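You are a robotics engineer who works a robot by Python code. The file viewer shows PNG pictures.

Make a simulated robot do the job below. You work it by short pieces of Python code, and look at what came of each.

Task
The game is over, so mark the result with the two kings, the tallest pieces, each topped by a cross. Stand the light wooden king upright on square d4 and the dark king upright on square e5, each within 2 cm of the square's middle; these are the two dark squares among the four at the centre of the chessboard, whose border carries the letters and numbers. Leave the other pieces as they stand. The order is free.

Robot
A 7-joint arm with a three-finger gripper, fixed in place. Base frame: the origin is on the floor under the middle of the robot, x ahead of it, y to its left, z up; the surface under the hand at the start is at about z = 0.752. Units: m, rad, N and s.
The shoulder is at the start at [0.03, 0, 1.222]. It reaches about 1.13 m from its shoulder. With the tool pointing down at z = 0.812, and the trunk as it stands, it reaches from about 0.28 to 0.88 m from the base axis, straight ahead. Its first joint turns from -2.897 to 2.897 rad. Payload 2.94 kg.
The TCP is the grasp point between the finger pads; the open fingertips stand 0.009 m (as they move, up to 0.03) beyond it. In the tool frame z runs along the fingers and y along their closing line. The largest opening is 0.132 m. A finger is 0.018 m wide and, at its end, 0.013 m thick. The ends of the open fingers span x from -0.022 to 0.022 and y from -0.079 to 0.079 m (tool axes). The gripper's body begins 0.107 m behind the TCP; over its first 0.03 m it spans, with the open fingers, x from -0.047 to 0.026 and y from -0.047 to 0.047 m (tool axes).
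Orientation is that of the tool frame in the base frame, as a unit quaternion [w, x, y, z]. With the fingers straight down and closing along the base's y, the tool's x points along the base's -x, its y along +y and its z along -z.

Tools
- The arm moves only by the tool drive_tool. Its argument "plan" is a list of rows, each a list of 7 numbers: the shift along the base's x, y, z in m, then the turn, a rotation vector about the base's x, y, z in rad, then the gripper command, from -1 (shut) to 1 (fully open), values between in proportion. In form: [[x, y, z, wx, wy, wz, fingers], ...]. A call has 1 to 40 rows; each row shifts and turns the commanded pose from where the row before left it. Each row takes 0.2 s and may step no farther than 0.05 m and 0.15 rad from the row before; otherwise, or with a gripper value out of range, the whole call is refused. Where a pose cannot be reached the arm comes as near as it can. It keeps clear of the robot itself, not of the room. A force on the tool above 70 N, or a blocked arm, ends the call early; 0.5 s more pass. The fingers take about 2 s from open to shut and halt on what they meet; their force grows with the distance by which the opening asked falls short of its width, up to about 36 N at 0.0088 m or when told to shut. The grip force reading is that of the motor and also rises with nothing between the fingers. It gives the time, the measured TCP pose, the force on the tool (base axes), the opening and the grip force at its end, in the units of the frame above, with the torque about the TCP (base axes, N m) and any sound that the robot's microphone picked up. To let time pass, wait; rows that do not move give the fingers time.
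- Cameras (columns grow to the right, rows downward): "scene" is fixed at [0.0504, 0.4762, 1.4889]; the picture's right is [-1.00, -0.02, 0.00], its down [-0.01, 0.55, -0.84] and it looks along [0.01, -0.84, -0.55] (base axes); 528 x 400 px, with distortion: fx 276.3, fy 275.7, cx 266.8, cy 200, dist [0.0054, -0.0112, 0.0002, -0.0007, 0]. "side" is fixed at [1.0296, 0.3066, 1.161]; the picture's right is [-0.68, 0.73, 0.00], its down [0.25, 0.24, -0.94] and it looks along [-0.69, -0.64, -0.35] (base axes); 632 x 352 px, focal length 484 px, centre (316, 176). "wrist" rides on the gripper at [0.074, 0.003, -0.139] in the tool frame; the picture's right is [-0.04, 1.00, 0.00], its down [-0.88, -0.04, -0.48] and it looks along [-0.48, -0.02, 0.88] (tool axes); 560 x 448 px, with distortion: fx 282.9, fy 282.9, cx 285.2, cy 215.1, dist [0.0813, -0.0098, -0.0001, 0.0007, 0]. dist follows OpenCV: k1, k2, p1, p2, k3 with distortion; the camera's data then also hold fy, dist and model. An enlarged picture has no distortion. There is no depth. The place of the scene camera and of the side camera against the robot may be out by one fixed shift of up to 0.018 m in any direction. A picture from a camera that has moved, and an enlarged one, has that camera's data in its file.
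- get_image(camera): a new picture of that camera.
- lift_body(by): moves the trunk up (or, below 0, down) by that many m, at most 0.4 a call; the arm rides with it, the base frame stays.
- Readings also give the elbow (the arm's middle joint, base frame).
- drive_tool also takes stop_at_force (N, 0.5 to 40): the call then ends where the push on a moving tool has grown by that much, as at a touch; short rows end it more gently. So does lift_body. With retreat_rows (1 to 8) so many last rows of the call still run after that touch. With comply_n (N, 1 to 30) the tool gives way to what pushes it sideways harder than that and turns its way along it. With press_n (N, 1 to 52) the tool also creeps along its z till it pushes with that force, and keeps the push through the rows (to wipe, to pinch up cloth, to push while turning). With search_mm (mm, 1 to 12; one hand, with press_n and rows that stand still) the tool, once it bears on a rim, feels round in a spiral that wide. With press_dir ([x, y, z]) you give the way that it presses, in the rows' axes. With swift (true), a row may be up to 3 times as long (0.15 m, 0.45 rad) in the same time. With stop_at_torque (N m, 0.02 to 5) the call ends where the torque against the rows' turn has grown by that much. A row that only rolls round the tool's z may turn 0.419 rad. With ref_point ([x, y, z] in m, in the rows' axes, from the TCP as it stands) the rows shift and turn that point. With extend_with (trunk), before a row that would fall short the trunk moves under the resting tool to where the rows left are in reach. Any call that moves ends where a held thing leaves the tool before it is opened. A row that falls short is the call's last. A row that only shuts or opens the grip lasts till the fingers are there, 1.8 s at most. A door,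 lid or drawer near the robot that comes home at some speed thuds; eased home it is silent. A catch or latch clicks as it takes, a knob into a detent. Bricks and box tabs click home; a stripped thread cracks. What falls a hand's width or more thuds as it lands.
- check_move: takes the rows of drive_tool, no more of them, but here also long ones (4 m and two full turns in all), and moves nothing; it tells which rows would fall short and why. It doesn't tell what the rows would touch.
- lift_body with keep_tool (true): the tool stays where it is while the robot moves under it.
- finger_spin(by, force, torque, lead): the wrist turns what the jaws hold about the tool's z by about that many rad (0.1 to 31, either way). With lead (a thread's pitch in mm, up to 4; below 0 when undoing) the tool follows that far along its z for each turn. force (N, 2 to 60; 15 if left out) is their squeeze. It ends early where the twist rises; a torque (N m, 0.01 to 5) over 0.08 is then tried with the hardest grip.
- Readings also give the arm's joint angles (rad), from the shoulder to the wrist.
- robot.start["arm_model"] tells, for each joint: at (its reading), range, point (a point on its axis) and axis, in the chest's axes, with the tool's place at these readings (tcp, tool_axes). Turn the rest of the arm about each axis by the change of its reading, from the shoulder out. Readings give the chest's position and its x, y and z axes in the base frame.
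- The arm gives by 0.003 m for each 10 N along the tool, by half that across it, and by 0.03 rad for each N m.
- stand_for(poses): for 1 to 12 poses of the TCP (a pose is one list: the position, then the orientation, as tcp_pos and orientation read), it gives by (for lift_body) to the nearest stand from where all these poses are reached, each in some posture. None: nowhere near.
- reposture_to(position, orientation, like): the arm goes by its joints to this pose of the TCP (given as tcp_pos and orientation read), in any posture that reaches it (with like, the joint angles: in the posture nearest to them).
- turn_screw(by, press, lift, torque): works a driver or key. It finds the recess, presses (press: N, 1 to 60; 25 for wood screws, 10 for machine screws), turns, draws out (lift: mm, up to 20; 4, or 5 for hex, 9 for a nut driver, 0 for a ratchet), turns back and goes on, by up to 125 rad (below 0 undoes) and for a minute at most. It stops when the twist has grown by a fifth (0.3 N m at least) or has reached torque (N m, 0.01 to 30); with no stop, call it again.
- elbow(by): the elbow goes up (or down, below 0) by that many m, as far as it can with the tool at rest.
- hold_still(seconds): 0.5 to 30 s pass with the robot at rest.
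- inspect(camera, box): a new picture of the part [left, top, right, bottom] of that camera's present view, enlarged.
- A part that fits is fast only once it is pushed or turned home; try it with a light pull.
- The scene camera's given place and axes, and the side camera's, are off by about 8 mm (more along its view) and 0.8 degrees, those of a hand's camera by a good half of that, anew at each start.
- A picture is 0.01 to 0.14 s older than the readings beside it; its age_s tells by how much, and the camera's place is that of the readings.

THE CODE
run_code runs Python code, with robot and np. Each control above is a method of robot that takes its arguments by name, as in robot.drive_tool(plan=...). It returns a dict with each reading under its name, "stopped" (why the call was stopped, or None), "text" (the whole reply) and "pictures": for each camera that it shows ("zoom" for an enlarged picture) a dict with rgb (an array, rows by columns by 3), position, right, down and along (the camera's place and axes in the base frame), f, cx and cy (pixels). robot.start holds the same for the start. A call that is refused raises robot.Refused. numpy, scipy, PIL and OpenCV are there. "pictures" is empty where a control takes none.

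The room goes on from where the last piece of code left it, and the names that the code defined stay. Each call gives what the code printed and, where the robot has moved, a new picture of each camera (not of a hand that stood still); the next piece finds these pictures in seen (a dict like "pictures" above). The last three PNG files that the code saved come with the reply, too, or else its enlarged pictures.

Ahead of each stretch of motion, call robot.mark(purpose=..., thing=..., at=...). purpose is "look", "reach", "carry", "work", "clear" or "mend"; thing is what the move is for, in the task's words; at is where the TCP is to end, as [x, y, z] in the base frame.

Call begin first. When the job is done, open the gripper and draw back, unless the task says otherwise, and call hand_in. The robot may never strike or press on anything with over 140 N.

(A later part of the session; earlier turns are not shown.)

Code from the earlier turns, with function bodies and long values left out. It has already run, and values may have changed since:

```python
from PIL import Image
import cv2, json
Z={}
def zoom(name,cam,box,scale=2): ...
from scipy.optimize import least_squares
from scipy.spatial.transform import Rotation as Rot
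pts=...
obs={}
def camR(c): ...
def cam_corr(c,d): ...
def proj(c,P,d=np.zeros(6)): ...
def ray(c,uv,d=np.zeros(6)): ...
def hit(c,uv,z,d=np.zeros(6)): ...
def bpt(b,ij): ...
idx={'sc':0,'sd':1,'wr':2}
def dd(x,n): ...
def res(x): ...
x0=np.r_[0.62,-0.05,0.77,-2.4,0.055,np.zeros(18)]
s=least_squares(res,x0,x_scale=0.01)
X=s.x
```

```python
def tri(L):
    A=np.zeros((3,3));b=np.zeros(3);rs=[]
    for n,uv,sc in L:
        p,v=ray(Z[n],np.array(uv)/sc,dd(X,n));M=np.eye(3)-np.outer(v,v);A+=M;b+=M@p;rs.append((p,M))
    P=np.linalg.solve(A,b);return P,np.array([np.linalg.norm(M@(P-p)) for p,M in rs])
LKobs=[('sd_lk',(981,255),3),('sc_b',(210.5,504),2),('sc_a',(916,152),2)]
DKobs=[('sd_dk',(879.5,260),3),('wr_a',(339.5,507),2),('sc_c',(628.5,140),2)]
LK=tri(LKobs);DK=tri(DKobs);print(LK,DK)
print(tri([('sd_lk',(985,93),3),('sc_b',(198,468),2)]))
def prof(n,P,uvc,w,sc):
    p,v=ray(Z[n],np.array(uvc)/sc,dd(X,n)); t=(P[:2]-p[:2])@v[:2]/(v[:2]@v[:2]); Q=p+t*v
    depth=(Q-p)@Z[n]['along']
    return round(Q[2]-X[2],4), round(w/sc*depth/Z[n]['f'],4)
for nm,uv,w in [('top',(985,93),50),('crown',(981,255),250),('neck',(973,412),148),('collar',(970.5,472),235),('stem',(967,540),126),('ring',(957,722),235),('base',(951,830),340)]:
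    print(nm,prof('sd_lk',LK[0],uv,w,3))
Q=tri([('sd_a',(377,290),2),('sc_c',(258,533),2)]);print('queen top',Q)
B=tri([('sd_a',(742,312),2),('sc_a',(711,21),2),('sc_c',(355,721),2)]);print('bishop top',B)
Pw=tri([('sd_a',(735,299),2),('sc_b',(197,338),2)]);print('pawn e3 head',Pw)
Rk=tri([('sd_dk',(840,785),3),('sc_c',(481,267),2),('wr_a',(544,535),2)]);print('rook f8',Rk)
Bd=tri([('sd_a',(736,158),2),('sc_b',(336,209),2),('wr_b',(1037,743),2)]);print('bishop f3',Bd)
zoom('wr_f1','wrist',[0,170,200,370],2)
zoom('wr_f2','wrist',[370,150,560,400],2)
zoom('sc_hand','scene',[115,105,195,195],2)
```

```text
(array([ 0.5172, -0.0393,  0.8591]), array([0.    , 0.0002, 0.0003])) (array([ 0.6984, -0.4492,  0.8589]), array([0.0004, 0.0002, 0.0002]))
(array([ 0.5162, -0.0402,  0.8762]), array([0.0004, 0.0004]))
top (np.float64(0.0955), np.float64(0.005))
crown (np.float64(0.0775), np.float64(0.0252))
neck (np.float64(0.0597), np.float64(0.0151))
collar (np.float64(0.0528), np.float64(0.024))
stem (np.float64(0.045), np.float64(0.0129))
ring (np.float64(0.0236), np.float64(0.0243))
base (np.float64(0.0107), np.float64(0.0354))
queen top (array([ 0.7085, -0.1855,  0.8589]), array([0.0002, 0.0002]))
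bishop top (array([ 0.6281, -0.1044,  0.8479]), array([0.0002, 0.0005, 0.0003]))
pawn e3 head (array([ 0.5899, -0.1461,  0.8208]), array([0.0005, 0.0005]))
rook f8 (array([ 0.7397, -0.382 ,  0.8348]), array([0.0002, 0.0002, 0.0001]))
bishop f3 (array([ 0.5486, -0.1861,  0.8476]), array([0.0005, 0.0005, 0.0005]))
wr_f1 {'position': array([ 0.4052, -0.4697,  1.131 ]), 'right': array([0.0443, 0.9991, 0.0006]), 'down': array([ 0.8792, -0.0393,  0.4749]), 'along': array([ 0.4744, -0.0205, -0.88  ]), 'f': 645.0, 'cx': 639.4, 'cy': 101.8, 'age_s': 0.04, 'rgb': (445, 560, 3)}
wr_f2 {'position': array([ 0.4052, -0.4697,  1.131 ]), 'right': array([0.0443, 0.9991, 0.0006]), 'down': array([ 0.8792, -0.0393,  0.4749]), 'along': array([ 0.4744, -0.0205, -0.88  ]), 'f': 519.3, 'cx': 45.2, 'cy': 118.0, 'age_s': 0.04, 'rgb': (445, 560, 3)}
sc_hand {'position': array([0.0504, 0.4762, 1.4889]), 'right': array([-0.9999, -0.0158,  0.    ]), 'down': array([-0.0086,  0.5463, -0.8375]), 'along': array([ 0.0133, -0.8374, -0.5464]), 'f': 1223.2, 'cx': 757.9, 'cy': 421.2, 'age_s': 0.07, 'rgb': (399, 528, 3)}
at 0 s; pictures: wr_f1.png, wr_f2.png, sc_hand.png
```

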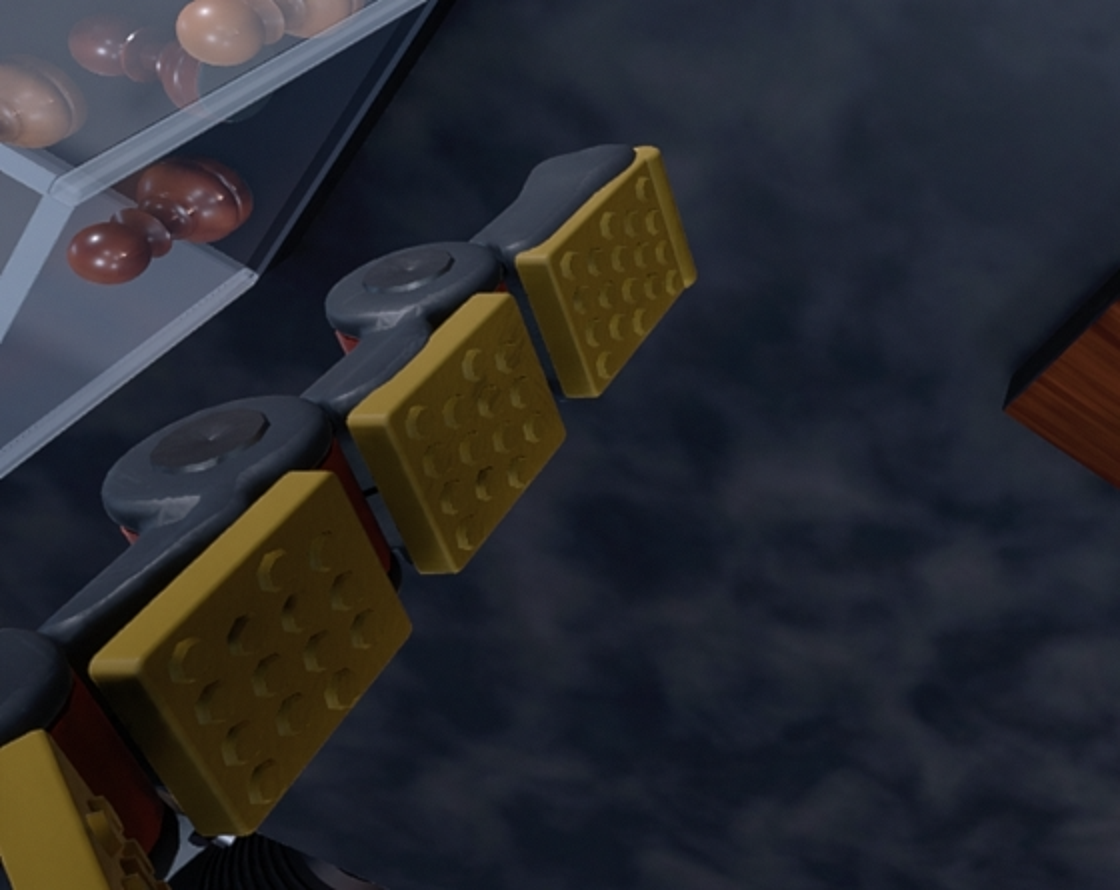

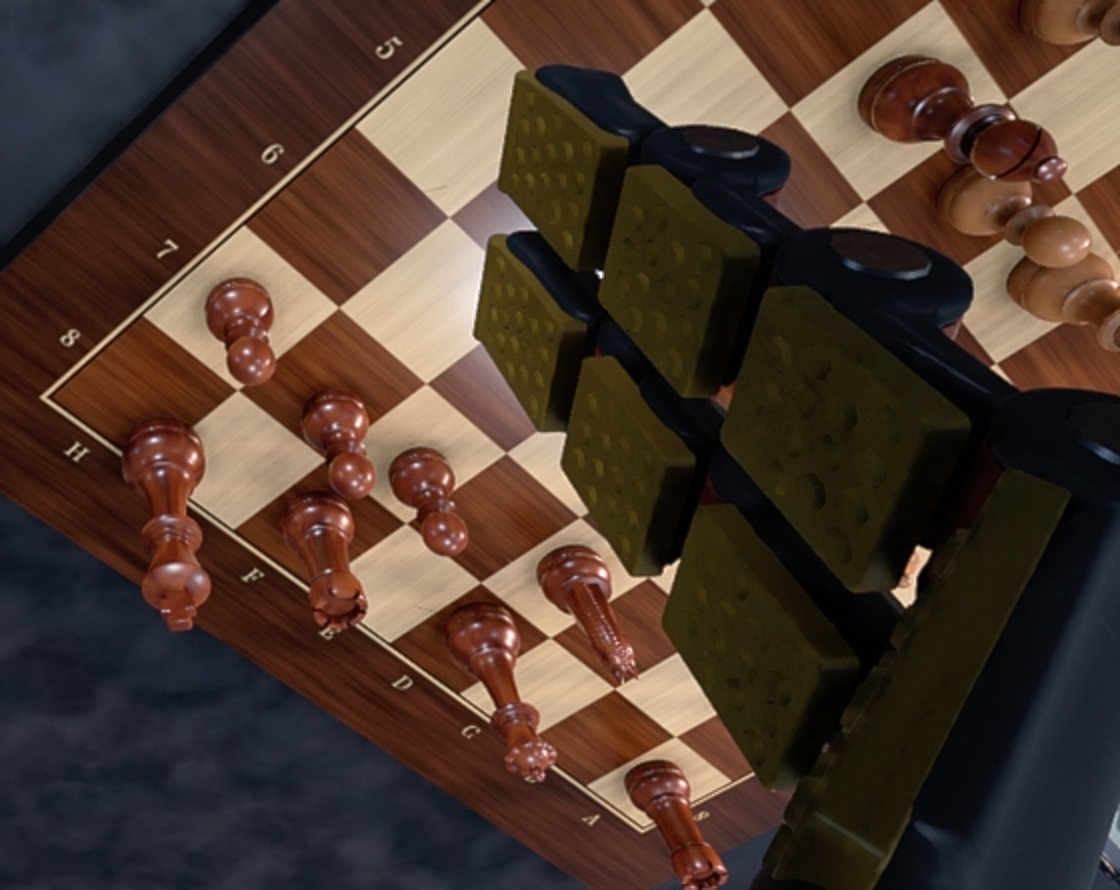

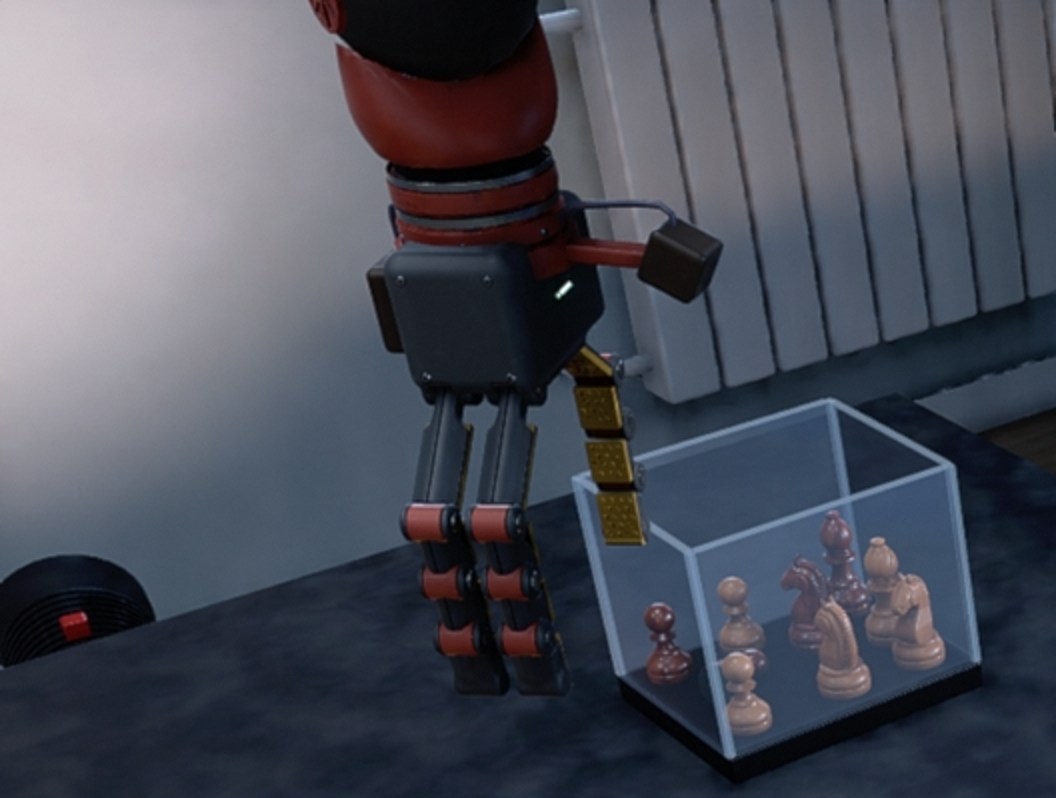

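```python
def toolR(q): return Rot.from_quat([q[1],q[2],q[3],q[0]]).as_matrix()
st=robot.start
R0=toolR(st['orientation']);p0=np.array(st['tcp_pos'])
for L in ([('wr_f1',(657,148),2),('sd_hand',(524,560),2),('sc_hand',(645,544),2)],[('wr_f1',(697,280),2),('sd_hand',(479,567),2),('sc_hand',(607,544),2)]):
    P,e=tri(L);print('thumb tip',R0.T@(P-p0),e)
def on_tool_y(n,uv,y,R,p):
    o,v=ray(Z[n],np.array(uv)/2,dd(X,n));o=R.T@(o-p);v=R.T@v;return o+v*(y-o[1])/v[1]
for uv in [(657,148),(697,280),(548,258),(598,396),(512,294),(566,433),(385,421),(457,572),(332,473),(412,628),(140,668),(250,833)]:
    print(uv,on_tool_y('wr_f1',uv,-0.066,R0,p0))
for uv in [(516,72),(498,186),(488,237),(473,335),(601,148),(573,272),(565,330),(541,430),(628,168),(598,298),(722,257),(678,398)]:
    print(uv,on_tool_y('wr_f2',uv,0.066,R0,p0))
def G(w): return float(np.clip(-1+2*w/0.132,-1,1))
a=np.pi/4
print(robot.check_move(plan=[[0.219,0.0215,-0.05,0,0,a,G(.06)],[0,0,-0.09,0,0,0,G(.06)],[0,0,0.08,0,0,0,G(.06)],[-0.028,0.2255,0,0,0,0,G(.06)],[0,0,-0.08,0,0,0,G(.06)],[0,0,0.09,0,0,0,G(.06)],[-0.153,0.184,0,0,0,-2*a,G(.06)],[0,0,-0.09,0,0,0,G(.06)],[0,0,0.1,0,0,0,G(.06)],[0.153,-0.107,0,0,0,0,G(.06)],[0,0,-0.1,0,0,0,G(.06)]])['text'])
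```

```text
thumb tip [ 0.0103 -0.0741  0.001 ] [0.0004 0.0002 0.0005]
thumb tip [-0.0078 -0.0742  0.001 ] [0.0007 0.0002 0.0007]
(657, 148) [ 0.0165 -0.066  -0.0131]
(697, 280) [ 0.0002 -0.066  -0.0132]
(548, 258) [ 0.0169 -0.066  -0.0362]
(598, 396) [ 0.0016 -0.066  -0.0363]
(512, 294) [ 0.017  -0.066  -0.0424]
(566, 433) [ 0.002  -0.066  -0.0424]
(385, 421) [ 0.0173 -0.066  -0.0602]
(457, 572) [ 0.0022 -0.066  -0.0601]
(332, 473) [ 0.0175 -0.066  -0.0661]
(412, 628) [ 0.0024 -0.066  -0.0661]
(140, 668) [ 0.0176 -0.066  -0.0833]
(250, 833) [ 0.0028 -0.066  -0.0833]
(516, 72) [0.016  0.066  0.0176]
(498, 186) [-0.0037  0.066   0.0175]
(488, 237) [-0.0137  0.066   0.0183]
(473, 335) [-0.0335  0.066   0.0181]
(601, 148) [ 0.0164  0.066  -0.0126]
(573, 272) [-0.0026  0.066  -0.012 ]
(565, 330) [-0.0115  0.066  -0.0131]
(541, 430) [-0.0303  0.066  -0.0121]
(628, 168) [ 0.017  0.066 -0.02 ]
(598, 298) [-0.002   0.066  -0.0198]
(722, 257) [ 0.0167  0.066  -0.0417]
(678, 398) [-0.0022  0.066  -0.041 ]
every row is in reach
at 0 s; pictures: scene, wrist, side
```

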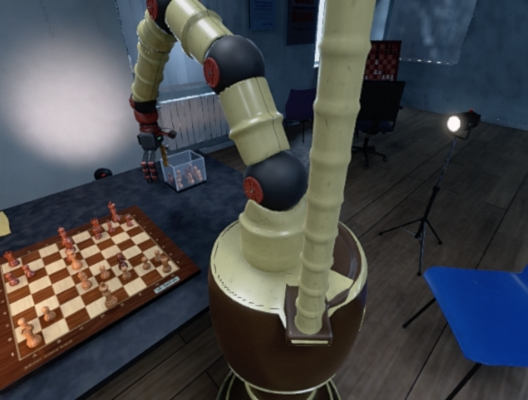

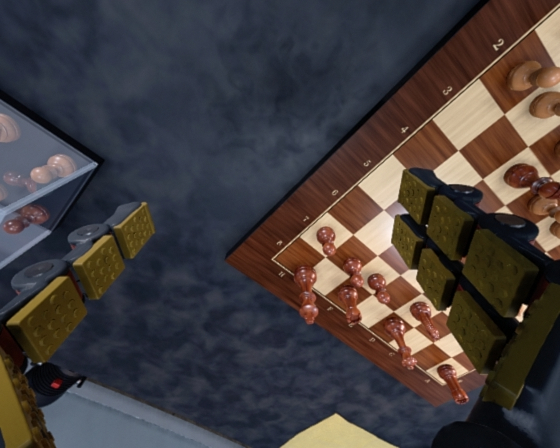

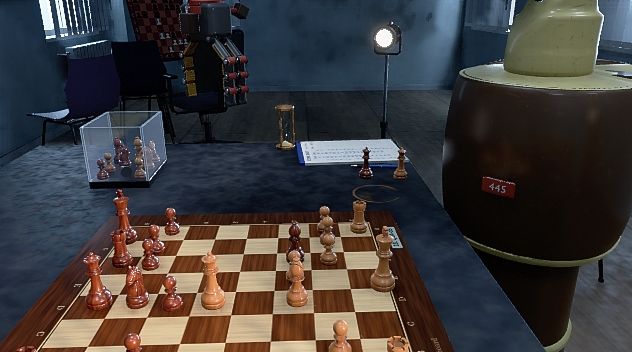

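```python
for L in ([('wr_f2',(473,335),2),('sd_hand',(688,625),2)],[('wr_f2',(516,72),2),('sc_hand',(571,681),2)]):
    P,e=tri(L);print('finger tip',R0.T@(P-p0),e)
print('box corner on table',tri([('sd_dk',(1335,73),3),('sc_hand',(982,688),2)]),tri([('sd_dk',(399,89),3),('sc_hand',(737,783),2)]),tri([('sd_dk',(1335,73),3),('sc_hand',(737,783),2)]))
zoom('sd_spare','side',[345,135,425,190],2)
zoom('sc_corner','scene',[160,240,230,300],2)
```

```text
finger tip [-0.0214  0.0591  0.0011] [0.0003 0.0003]
finger tip [ 0.0224  0.0586 -0.0005] [0.0003 0.0003]
box corner on table (array([ 0.4167, -0.9056,  0.6952]), array([0.0153, 0.0153])) (array([ 0.5749, -0.8565,  0.7063]), array([0.0337, 0.0337])) (array([ 0.5123, -0.7075,  0.7603]), array([0.0005, 0.0005]))
sd_spare {'position': array([1.0296, 0.3066, 1.161 ]), 'right': array([-0.6818,  0.7316,  0.    ]), 'down': array([ 0.2539,  0.2366, -0.9379]), 'along': array([-0.6861, -0.6394, -0.347 ]), 'f': 3094.8, 'cx': -125.6, 'cy': 262.4, 'age_s': 0.089, 'rgb': (352, 632, 3)}
sc_corner {'position': array([0.0504, 0.4762, 1.4889]), 'right': array([-0.9999, -0.0158,  0.    ]), 'down': array([-0.0086,  0.5463, -0.8375]), 'along': array([ 0.0133, -0.8374, -0.5464]), 'f': 1834.8, 'cx': 739.7, 'cy': -265.9, 'age_s': 0.07, 'rgb': (399, 528, 3)}
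at 0 s; pictures: sd_spare.png, sc_corner.png
```

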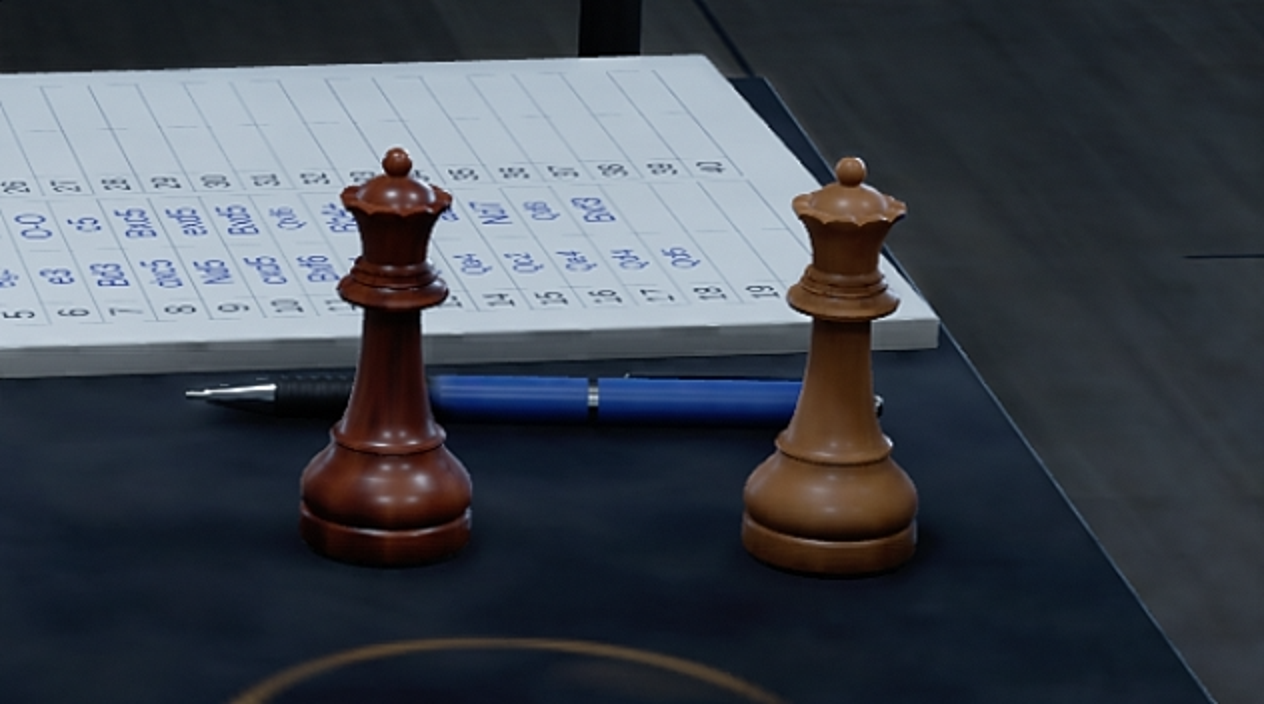

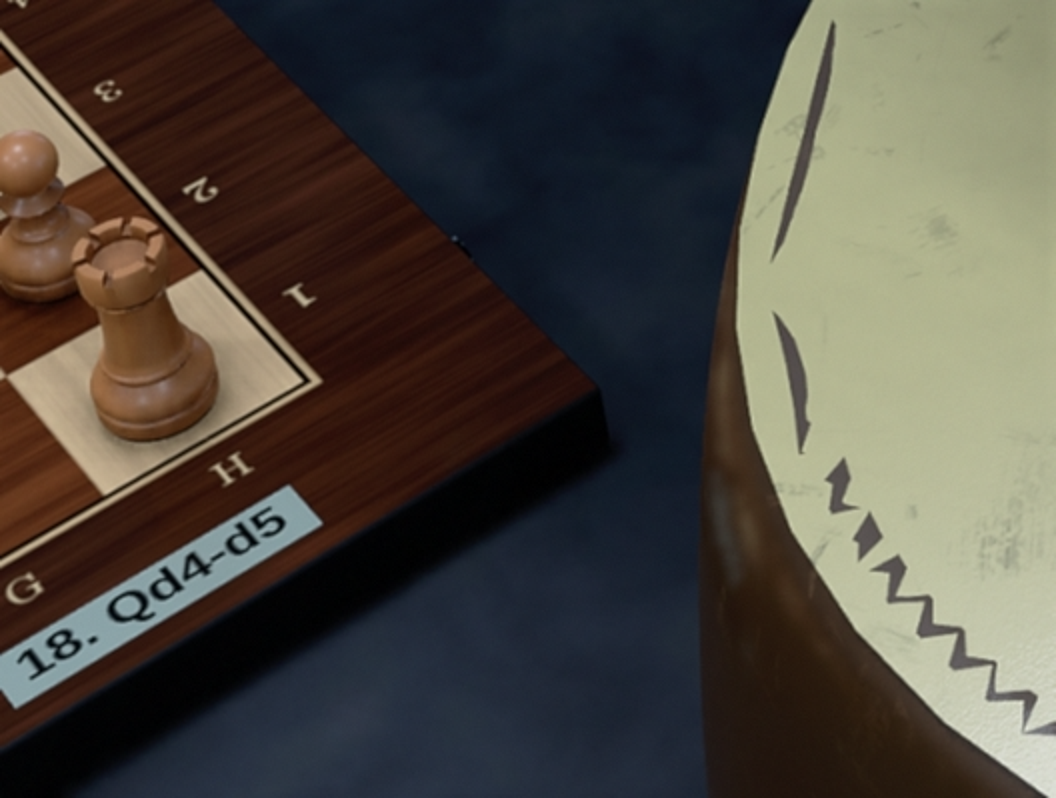

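```python
tips=[((0.009,-0.066,0.009),[('wr_f1',(657,148)),('sd_hand',(524,560)),('sc_hand',(645,544))]),
((-0.009,-0.066,0.009),[('wr_f1',(697,280)),('sd_hand',(479,567)),('sc_hand',(607,544))]),
((-0.022,0.066,0.009),[('wr_f2',(473,335)),('sd_hand',(688,625))]),
((0.022,0.066,0.009),[('wr_f2',(516,72)),('sc_hand',(571,681))]),
((0.004,0.066,0.009),[('wr_f2',(498,186))]),((-0.004,0.066,0.009),[('wr_f2',(488,237))])]
def res(x):
    r=[]
    for n,(ij,uv) in obs.items():
        r.append(((proj(Z[n],bpt(x[:5],ij),dd(x,n))-uv)/0.4).ravel())
    for n,sp,sr in (('sc',0.011,0.012),('sd',0.011,0.012),('wr',0.005,0.007)):
        d=dd(x,n); r+= [d[:3]/sp,d[3:]/sr]
    for T,L in tips:
        for n,uv in L: r.append((proj(Z[n],p0+R0@np.array(T),dd(x,n))[0]-np.array(uv)/2)/(2.0 if n[:2]=='wr' else 1.2))
    return np.concatenate(r)
s=least_squares(res,X,x_scale=0.01); X=s.x
print(X[:5],np.sqrt(np.diag(np.linalg.inv(s.jac.T@s.jac)))[:5]); print(X[5:].reshape(3,6)); print(s.fun[-24:])
LK=tri(LKobs);DK=tri(DKobs);print(LK,DK)
print('d4',bpt(X,[3.5,3.5]),'e5',bpt(X,[4.5,4.5]),'table',tri([('sd_dk',(1335,73),3),('sc_hand',(737,783),2)]))
```

```text
[ 0.6695 -0.178   0.7742 -2.3563  0.0546] [0.0012 0.0013 0.001  0.0026 0.0002]
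[[ 0.006   0.0037 -0.0002  0.0013 -0.0048 -0.0042]
 [ 0.0027 -0.0019  0.0016  0.0087  0.0038  0.0037]
 [ 0.0079 -0.004   0.01   -0.0023  0.0056 -0.0017]]
[ 0.0688  0.1944  0.1155 -0.3162 -0.794   0.1421 -0.0314 -0.222   0.2952
 -0.2232 -1.0602  0.0147 -0.0387  0.1388 -0.7172 -0.419  -0.0607 -0.6534
  0.8365  1.3071 -0.3102  0.306   0.2482 -0.4006]
(array([ 0.5165, -0.0333,  0.8514]), array([0.    , 0.0002, 0.0003])) (array([ 0.6983, -0.4411,  0.8512]), array([0.0004, 0.0002, 0.0003]))
d4 [[ 0.6695 -0.1393  0.7742]] e5 [[ 0.6695 -0.2166  0.7742]] table (array([ 0.5138, -0.699 ,  0.753 ]), array([0.0004, 0.0004]))
at 0 s; pictures: none, as the robot has not moved
```

```python
cmd={'p':p0.copy(),'yaw':0.0,'w':0.132}
def rows_from(P,Y,W):
    out=[];p=cmd['p'];y=cmd['yaw']
    for a,b,c in zip(P,Y,W):
        out.append([*map(float,a-p),0.0,0.0,float(b-y),G(c)]);p=a;y=b
    return out
def run(P,Y,W,**kw):
    r=robot.drive_tool(plan=rows_from(P,Y,W),**kw)
    cmd['p']=np.array(P[-1]) if not r['stopped'] else np.array(r['tcp_pos']);cmd['yaw']=Y[-1];cmd['w']=W[-1]
    print(r['text']);return r
def ease(n):
    t=np.arange(1,n+1)/n;return t*t*(3-2*t)
def go(p,n,yaw=None,w=None,**kw):
    e=ease(n);yaw=cmd['yaw'] if yaw is None else yaw;w=cmd['w'] if w is None else w
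    return run(cmd['p']+np.outer(e,np.array(p)-cmd['p']),cmd['yaw']+e*(yaw-cmd['yaw']),[w]*n,**kw)
tgt=[float(DK[0][0]),float(DK[0][1]),0.915]
robot.mark(purpose='reach',thing='dark king',at=tgt)
r1=go(tgt,10,yaw=np.pi/4,w=0.052)
```

```text
t: 3.2
tcp_pos: [0.6972, -0.4401, 0.9153]
orientation: [0.0, -0.381, 0.924, 0.001]
ft_force: [0.0, 0.4, 1.1]
torque: [-0.01, 0.04, -0.02]
opening: 0.0524
grasp_force: 0.1
joint angles: [0.586, 1.04, 0.202, 0.871, 0.003, 1.026, -1.37]
elbow: [0.3788, -0.2307, 1.3697]
joints allow a turn about the tool's z of: [4.363, -1.571]
trunk travel left (down, up): [-0.286, 0.254]
chest position: [0.008, -0.0034, 1.2203]
chest axes: [[1.0, 0.0, -0.0059], [0.0, 1.0, 0.0027], [0.0059, -0.0027, 1.0]]
at 3 s; pictures: scene, wrist, side
```

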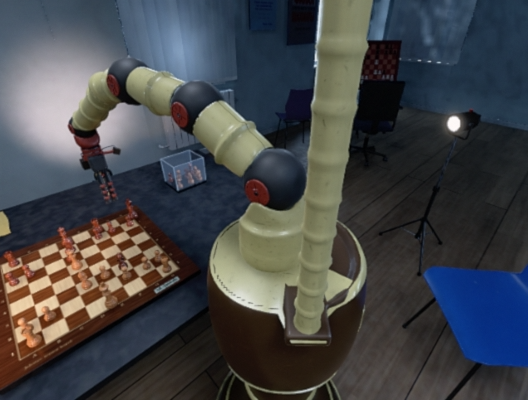

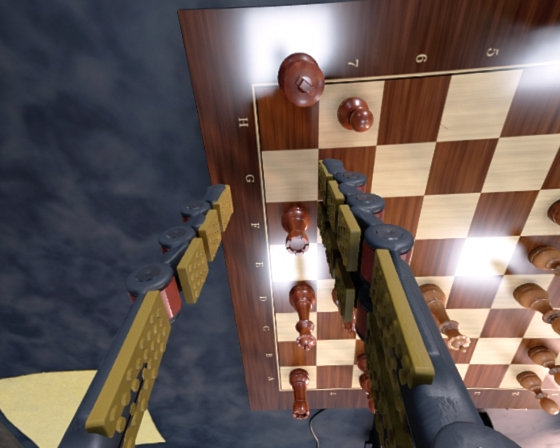

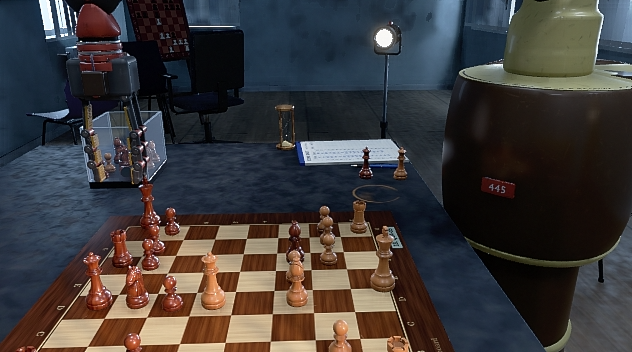

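```python
zoom('wr_c','wrist',[230,30,480,250],2)
zoom('sd_dk2','side',[70,135,200,245],3)
zoom('sc_dk2','scene',[80,165,170,240],2)
```

```text
wr_c {'position': array([ 0.6428, -0.4923,  1.0552]), 'right': array([-0.6741,  0.7386,  0.0039]), 'down': array([0.6503, 0.591 , 0.4774]), 'along': array([ 0.3503,  0.3244, -0.8787]), 'f': 589.3, 'cx': 141.4, 'cy': 373.0, 'age_s': 0.022, 'rgb': (445, 560, 3)}
sd_dk2 {'position': array([1.0296, 0.3066, 1.161 ]), 'right': array([-0.6818,  0.7316,  0.    ]), 'down': array([ 0.2539,  0.2366, -0.9379]), 'along': array([-0.6861, -0.6394, -0.347 ]), 'f': 1547.4, 'cx': 895.2, 'cy': 131.2, 'age_s': 0.071, 'rgb': (352, 632, 3)}
sc_dk2 {'position': array([0.0504, 0.4762, 1.4889]), 'right': array([-0.9999, -0.0158,  0.    ]), 'down': array([-0.0086,  0.5463, -0.8375]), 'along': array([ 0.0133, -0.8374, -0.5464]), 'f': 1469.5, 'cx': 1016.9, 'cy': 186.2, 'age_s': 0.052, 'rgb': (399, 528, 3)}
at 3 s; pictures: wr_c.png, sd_dk2.png, sc_dk2.png
```

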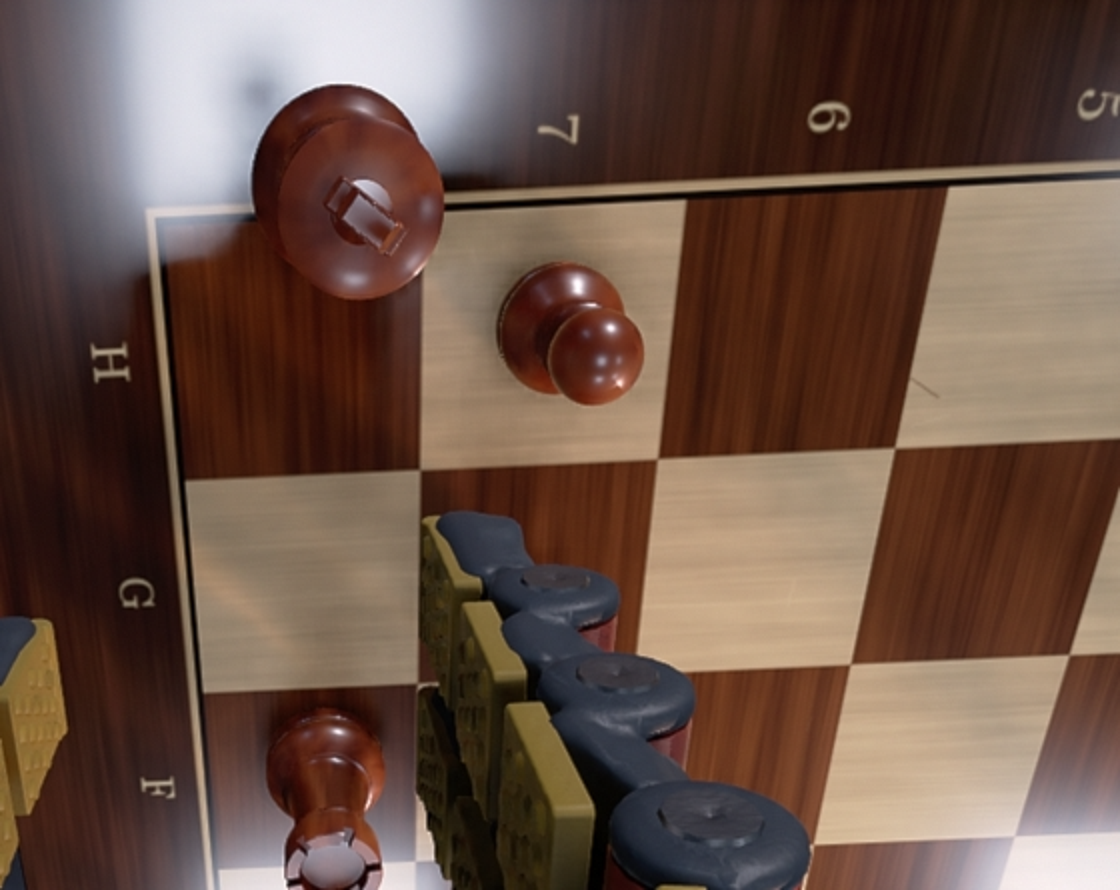

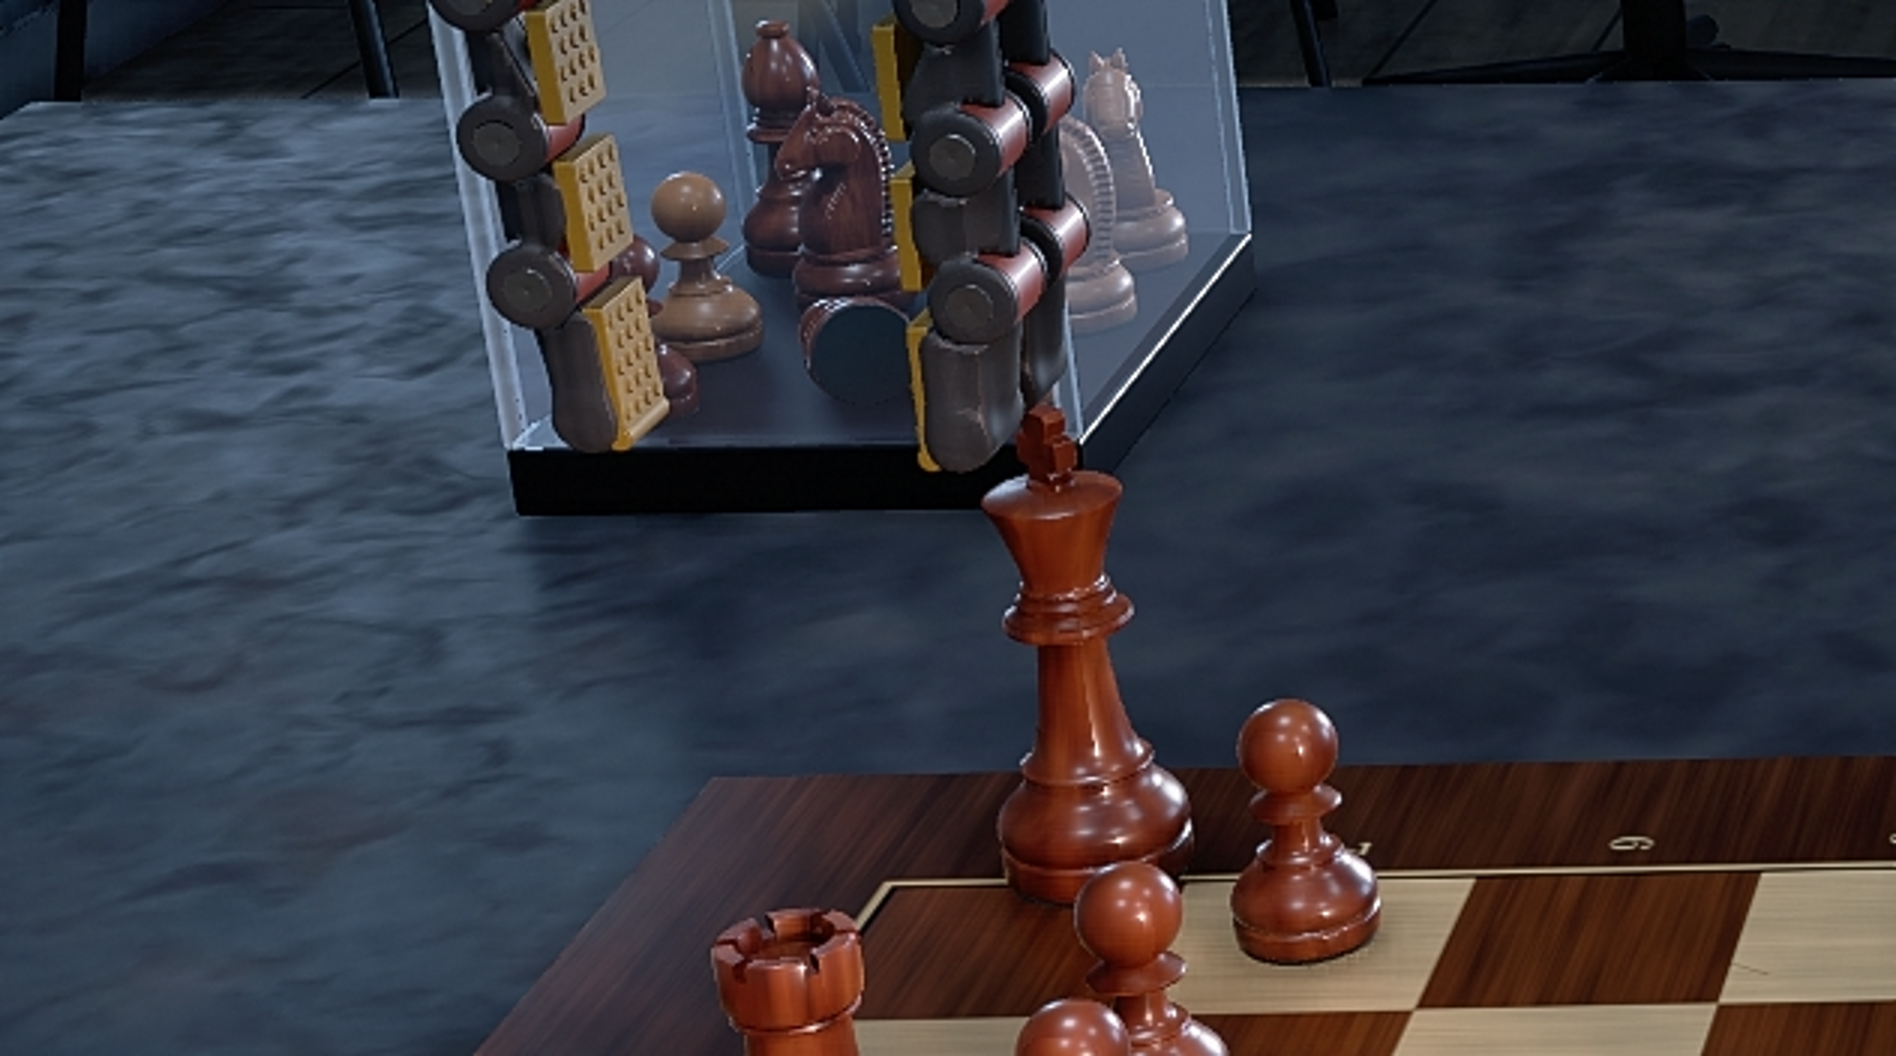

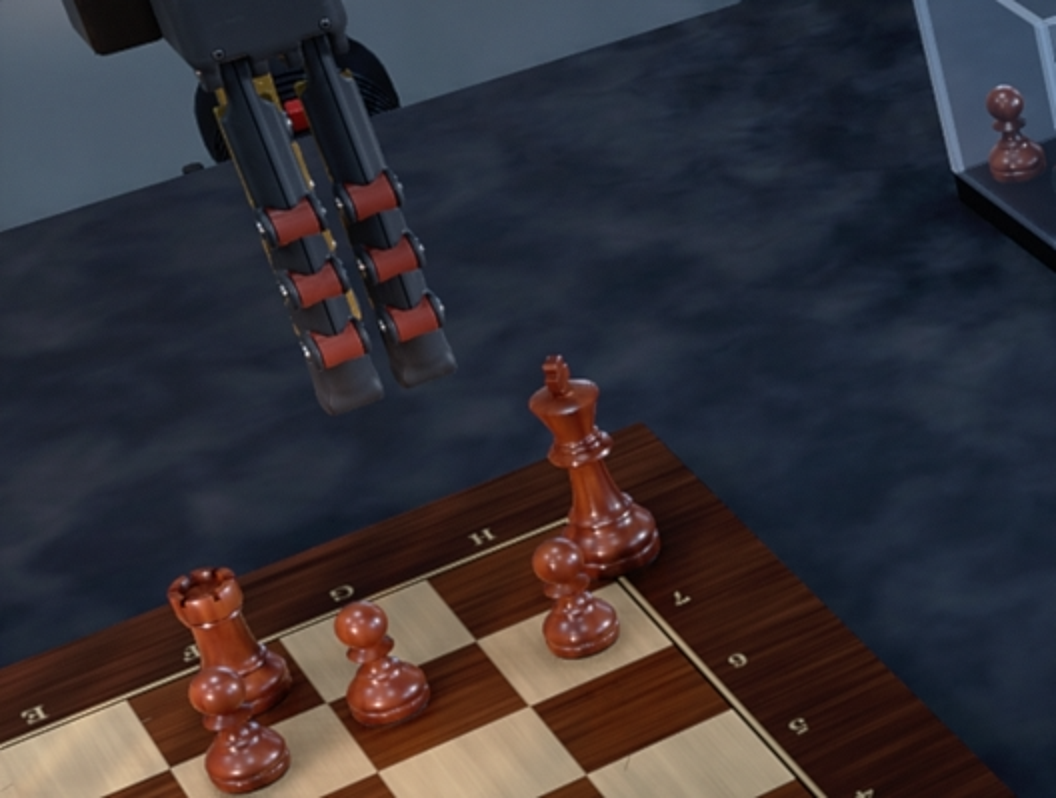

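```python
def addobs(n,d):
    g=cv2.cvtColor(Z[n]['rgb'],cv2.COLOR_RGB2GRAY)
    c=np.array([[(u/2-0.25,v/2-0.25)] for u,v in d.values()],np.float32)
    cv2.cornerSubPix(g,c,(4,4),(-1,-1),(3,50,0.01))
    obs[n]=(np.array(list(d.keys()),float),c[:,0,:]+0.5)
addobs('wr_c',{(7,7):(421,469),(7,6):(658,459),(7,5):(895,448),(6,5):(851,663),(6,4):(1070,654),(5,4):(1016,836)})
print(proj(Z['wr_c'],bpt(X,obs['wr_c'][0]),dd(X,'wr'))-obs['wr_c'][1])
s=least_squares(res,X,x_scale=0.01); X=s.x
print(X[:5],np.sqrt(np.diag(np.linalg.inv(s.jac.T@s.jac)))[:5]); print(X[5:].reshape(3,6)); print(s.fun[-24:])
DKobs=[('sd_dk2',(1052,494),3),('wr_c',(361,208),2),('sc_dk2',(564,398),2)]
LK=tri(LKobs);DK=tri(DKobs);print(LK,DK)
H7=tri([('sd_dk2',(1288,745),3),('wr_c',(596,356),2),('sc_dk2',(558,560),2)]);print('h7 head',H7)
R1=toolR(r1['orientation']);p1=np.array(r1['tcp_pos'])
print('h7 rel king in tool',R1.T@(H7[0]-DK[0]))
for L in ([('wr_c',(52,621),2),('sd_dk2',(668,410),3)],[('wr_c',(67,730),2),('sd_dk2',(632,447),3)]):
    P,e=tri(L);print('thumb tip',R1.T@(P-p1),e)
def on_tool_x(n,uv,sc,x,R,p):
    o,v=ray(Z[n],np.array(uv)/sc,dd(X,n));o=R.T@(o-p);v=R.T@v;return o+v*(x-o[0])/v[0]
for uv in [(632,447),(601,310),(593,269),(571,162),(563,124),(541,12),(486,285)]:
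    print(uv,on_tool_x('sd_dk2',uv,3,-0.009,R1,p1))
for uv in [(919,466),(906,328),(902,290),(891,182),(887,138),(873,28),(1013,300),(990,440)]:
    print(uv,on_tool_x('sd_dk2',uv,3,-0.022,R1,p1))
```

```text
[[ 1.7051 -1.211 ]
 [ 1.175  -0.8715]
 [ 1.3243 -0.4676]
 [ 0.9385 -0.8225]
 [ 0.4229 -0.539 ]
 [-0.2643 -0.187 ]]
[ 0.6698 -0.1775  0.774  -2.3553  0.0547] [0.0002 0.0002 0.0005 0.0013 0.0001]
[[ 0.0074  0.0035 -0.0015  0.0013 -0.0056 -0.0046]
 [ 0.0036 -0.0017  0.0001  0.0086  0.0031  0.0035]
 [ 0.0081 -0.0043  0.01   -0.0032  0.0055 -0.0017]]
[-0.1908  0.4078  0.5653 -0.2553 -0.5811  0.3049 -0.2656 -0.0431  0.7739
 -0.1664 -0.8176  0.1722 -0.2738  0.2808 -0.4747 -0.3903 -0.31   -0.4512
  0.9963  1.3963 -0.5537  0.4849  0.0072 -0.2328]
(array([ 0.5165, -0.0327,  0.8513]), array([0.    , 0.0002, 0.0003])) (array([ 0.6395, -0.4661,  0.8511]), array([0.0003, 0.0002, 0.0004]))
h7 head (array([ 0.6279, -0.4114,  0.8127]), array([0.0002, 0.0002, 0.0002]))
h7 rel king in tool [-0.0303  0.047   0.0384]
thumb tip [ 0.0097 -0.0251  0.0283] [0. 0.]
thumb tip [-0.008  -0.025   0.0285] [0.0002 0.0002]
(632, 447) [-0.009  -0.0243  0.0282]
(601, 310) [-0.009  -0.0257  0.0036]
(593, 269) [-0.009  -0.0259 -0.0037]
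(571, 162) [-0.009  -0.0266 -0.0224]
(563, 124) [-0.009  -0.0269 -0.029 ]
(541, 12) [-0.009  -0.0275 -0.0482]
(486, 285) [-0.009  -0.044  -0.0011]
(919, 466) [-0.022   0.0282  0.0277]
(906, 328) [-0.022   0.0293  0.0033]
(902, 290) [-0.022   0.0295 -0.0034]
(891, 182) [-0.022   0.0302 -0.0221]
(887, 138) [-0.022   0.0305 -0.0296]
(873, 28) [-0.022   0.0308 -0.0482]
(1013, 300) [-0.022   0.0474 -0.0014]
(990, 440) [-0.022   0.0405  0.0233]
at 3 s; pictures: none, as the robot has not moved
```

```python
tgt=[float(DK[0][0])+0.0005,float(DK[0][1]),0.910]
robot.mark(purpose='reach',thing='dark king',at=tgt)
r2=go(tgt,6,yaw=np.radians(70),w=0.052)
zoom('wr_d','wrist',[190,110,380,290],2)
zoom('sd_dk3','side',[90,130,220,240],3)
```

```text
t: 4.7
tcp_pos: [0.6392, -0.4667, 0.9104]
orientation: [-0.001, -0.574, 0.819, 0.0]
ft_force: [-0.1, 0.1, 0.2]
torque: [0.02, 0.01, -0.03]
opening: 0.0524
grasp_force: 0.0
joint angles: [0.654, 0.932, 0.272, 1.002, 0.002, 0.93, -1.878]
elbow: [0.3501, -0.247, 1.3956]
joints allow a turn about the tool's z of: [4.887, -1.047]
trunk travel left (down, up): [-0.286, 0.254]
chest position: [0.0075, -0.0038, 1.2203]
chest axes: [[1.0, 0.0001, -0.0055], [-0.0001, 1.0, 0.0031], [0.0055, -0.0031, 1.0]]
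wr_d {'position': array([ 0.6101, -0.5354,  1.0501]), 'right': array([-0.9245,  0.3813,  0.0005]), 'down': array([0.3354, 0.8125, 0.4769]), 'along': array([ 0.1814,  0.4411, -0.879 ]), 'f': 706.1, 'cx': 280.6, 'cy': 259.4, 'age_s': 0.034, 'rgb': (445, 560, 3)}
sd_dk3 {'position': array([1.0296, 0.3066, 1.161 ]), 'right': array([-0.6818,  0.7316,  0.    ]), 'down': array([ 0.2539,  0.2366, -0.9379]), 'along': array([-0.6861, -0.6394, -0.347 ]), 'f': 1547.4, 'cx': 831.2, 'cy': 147.2, 'age_s': 0.084, 'rgb': (352, 632, 3)}
at 5 s; pictures: scene, wrist, side, wr_d.png, sd_dk3.png
```

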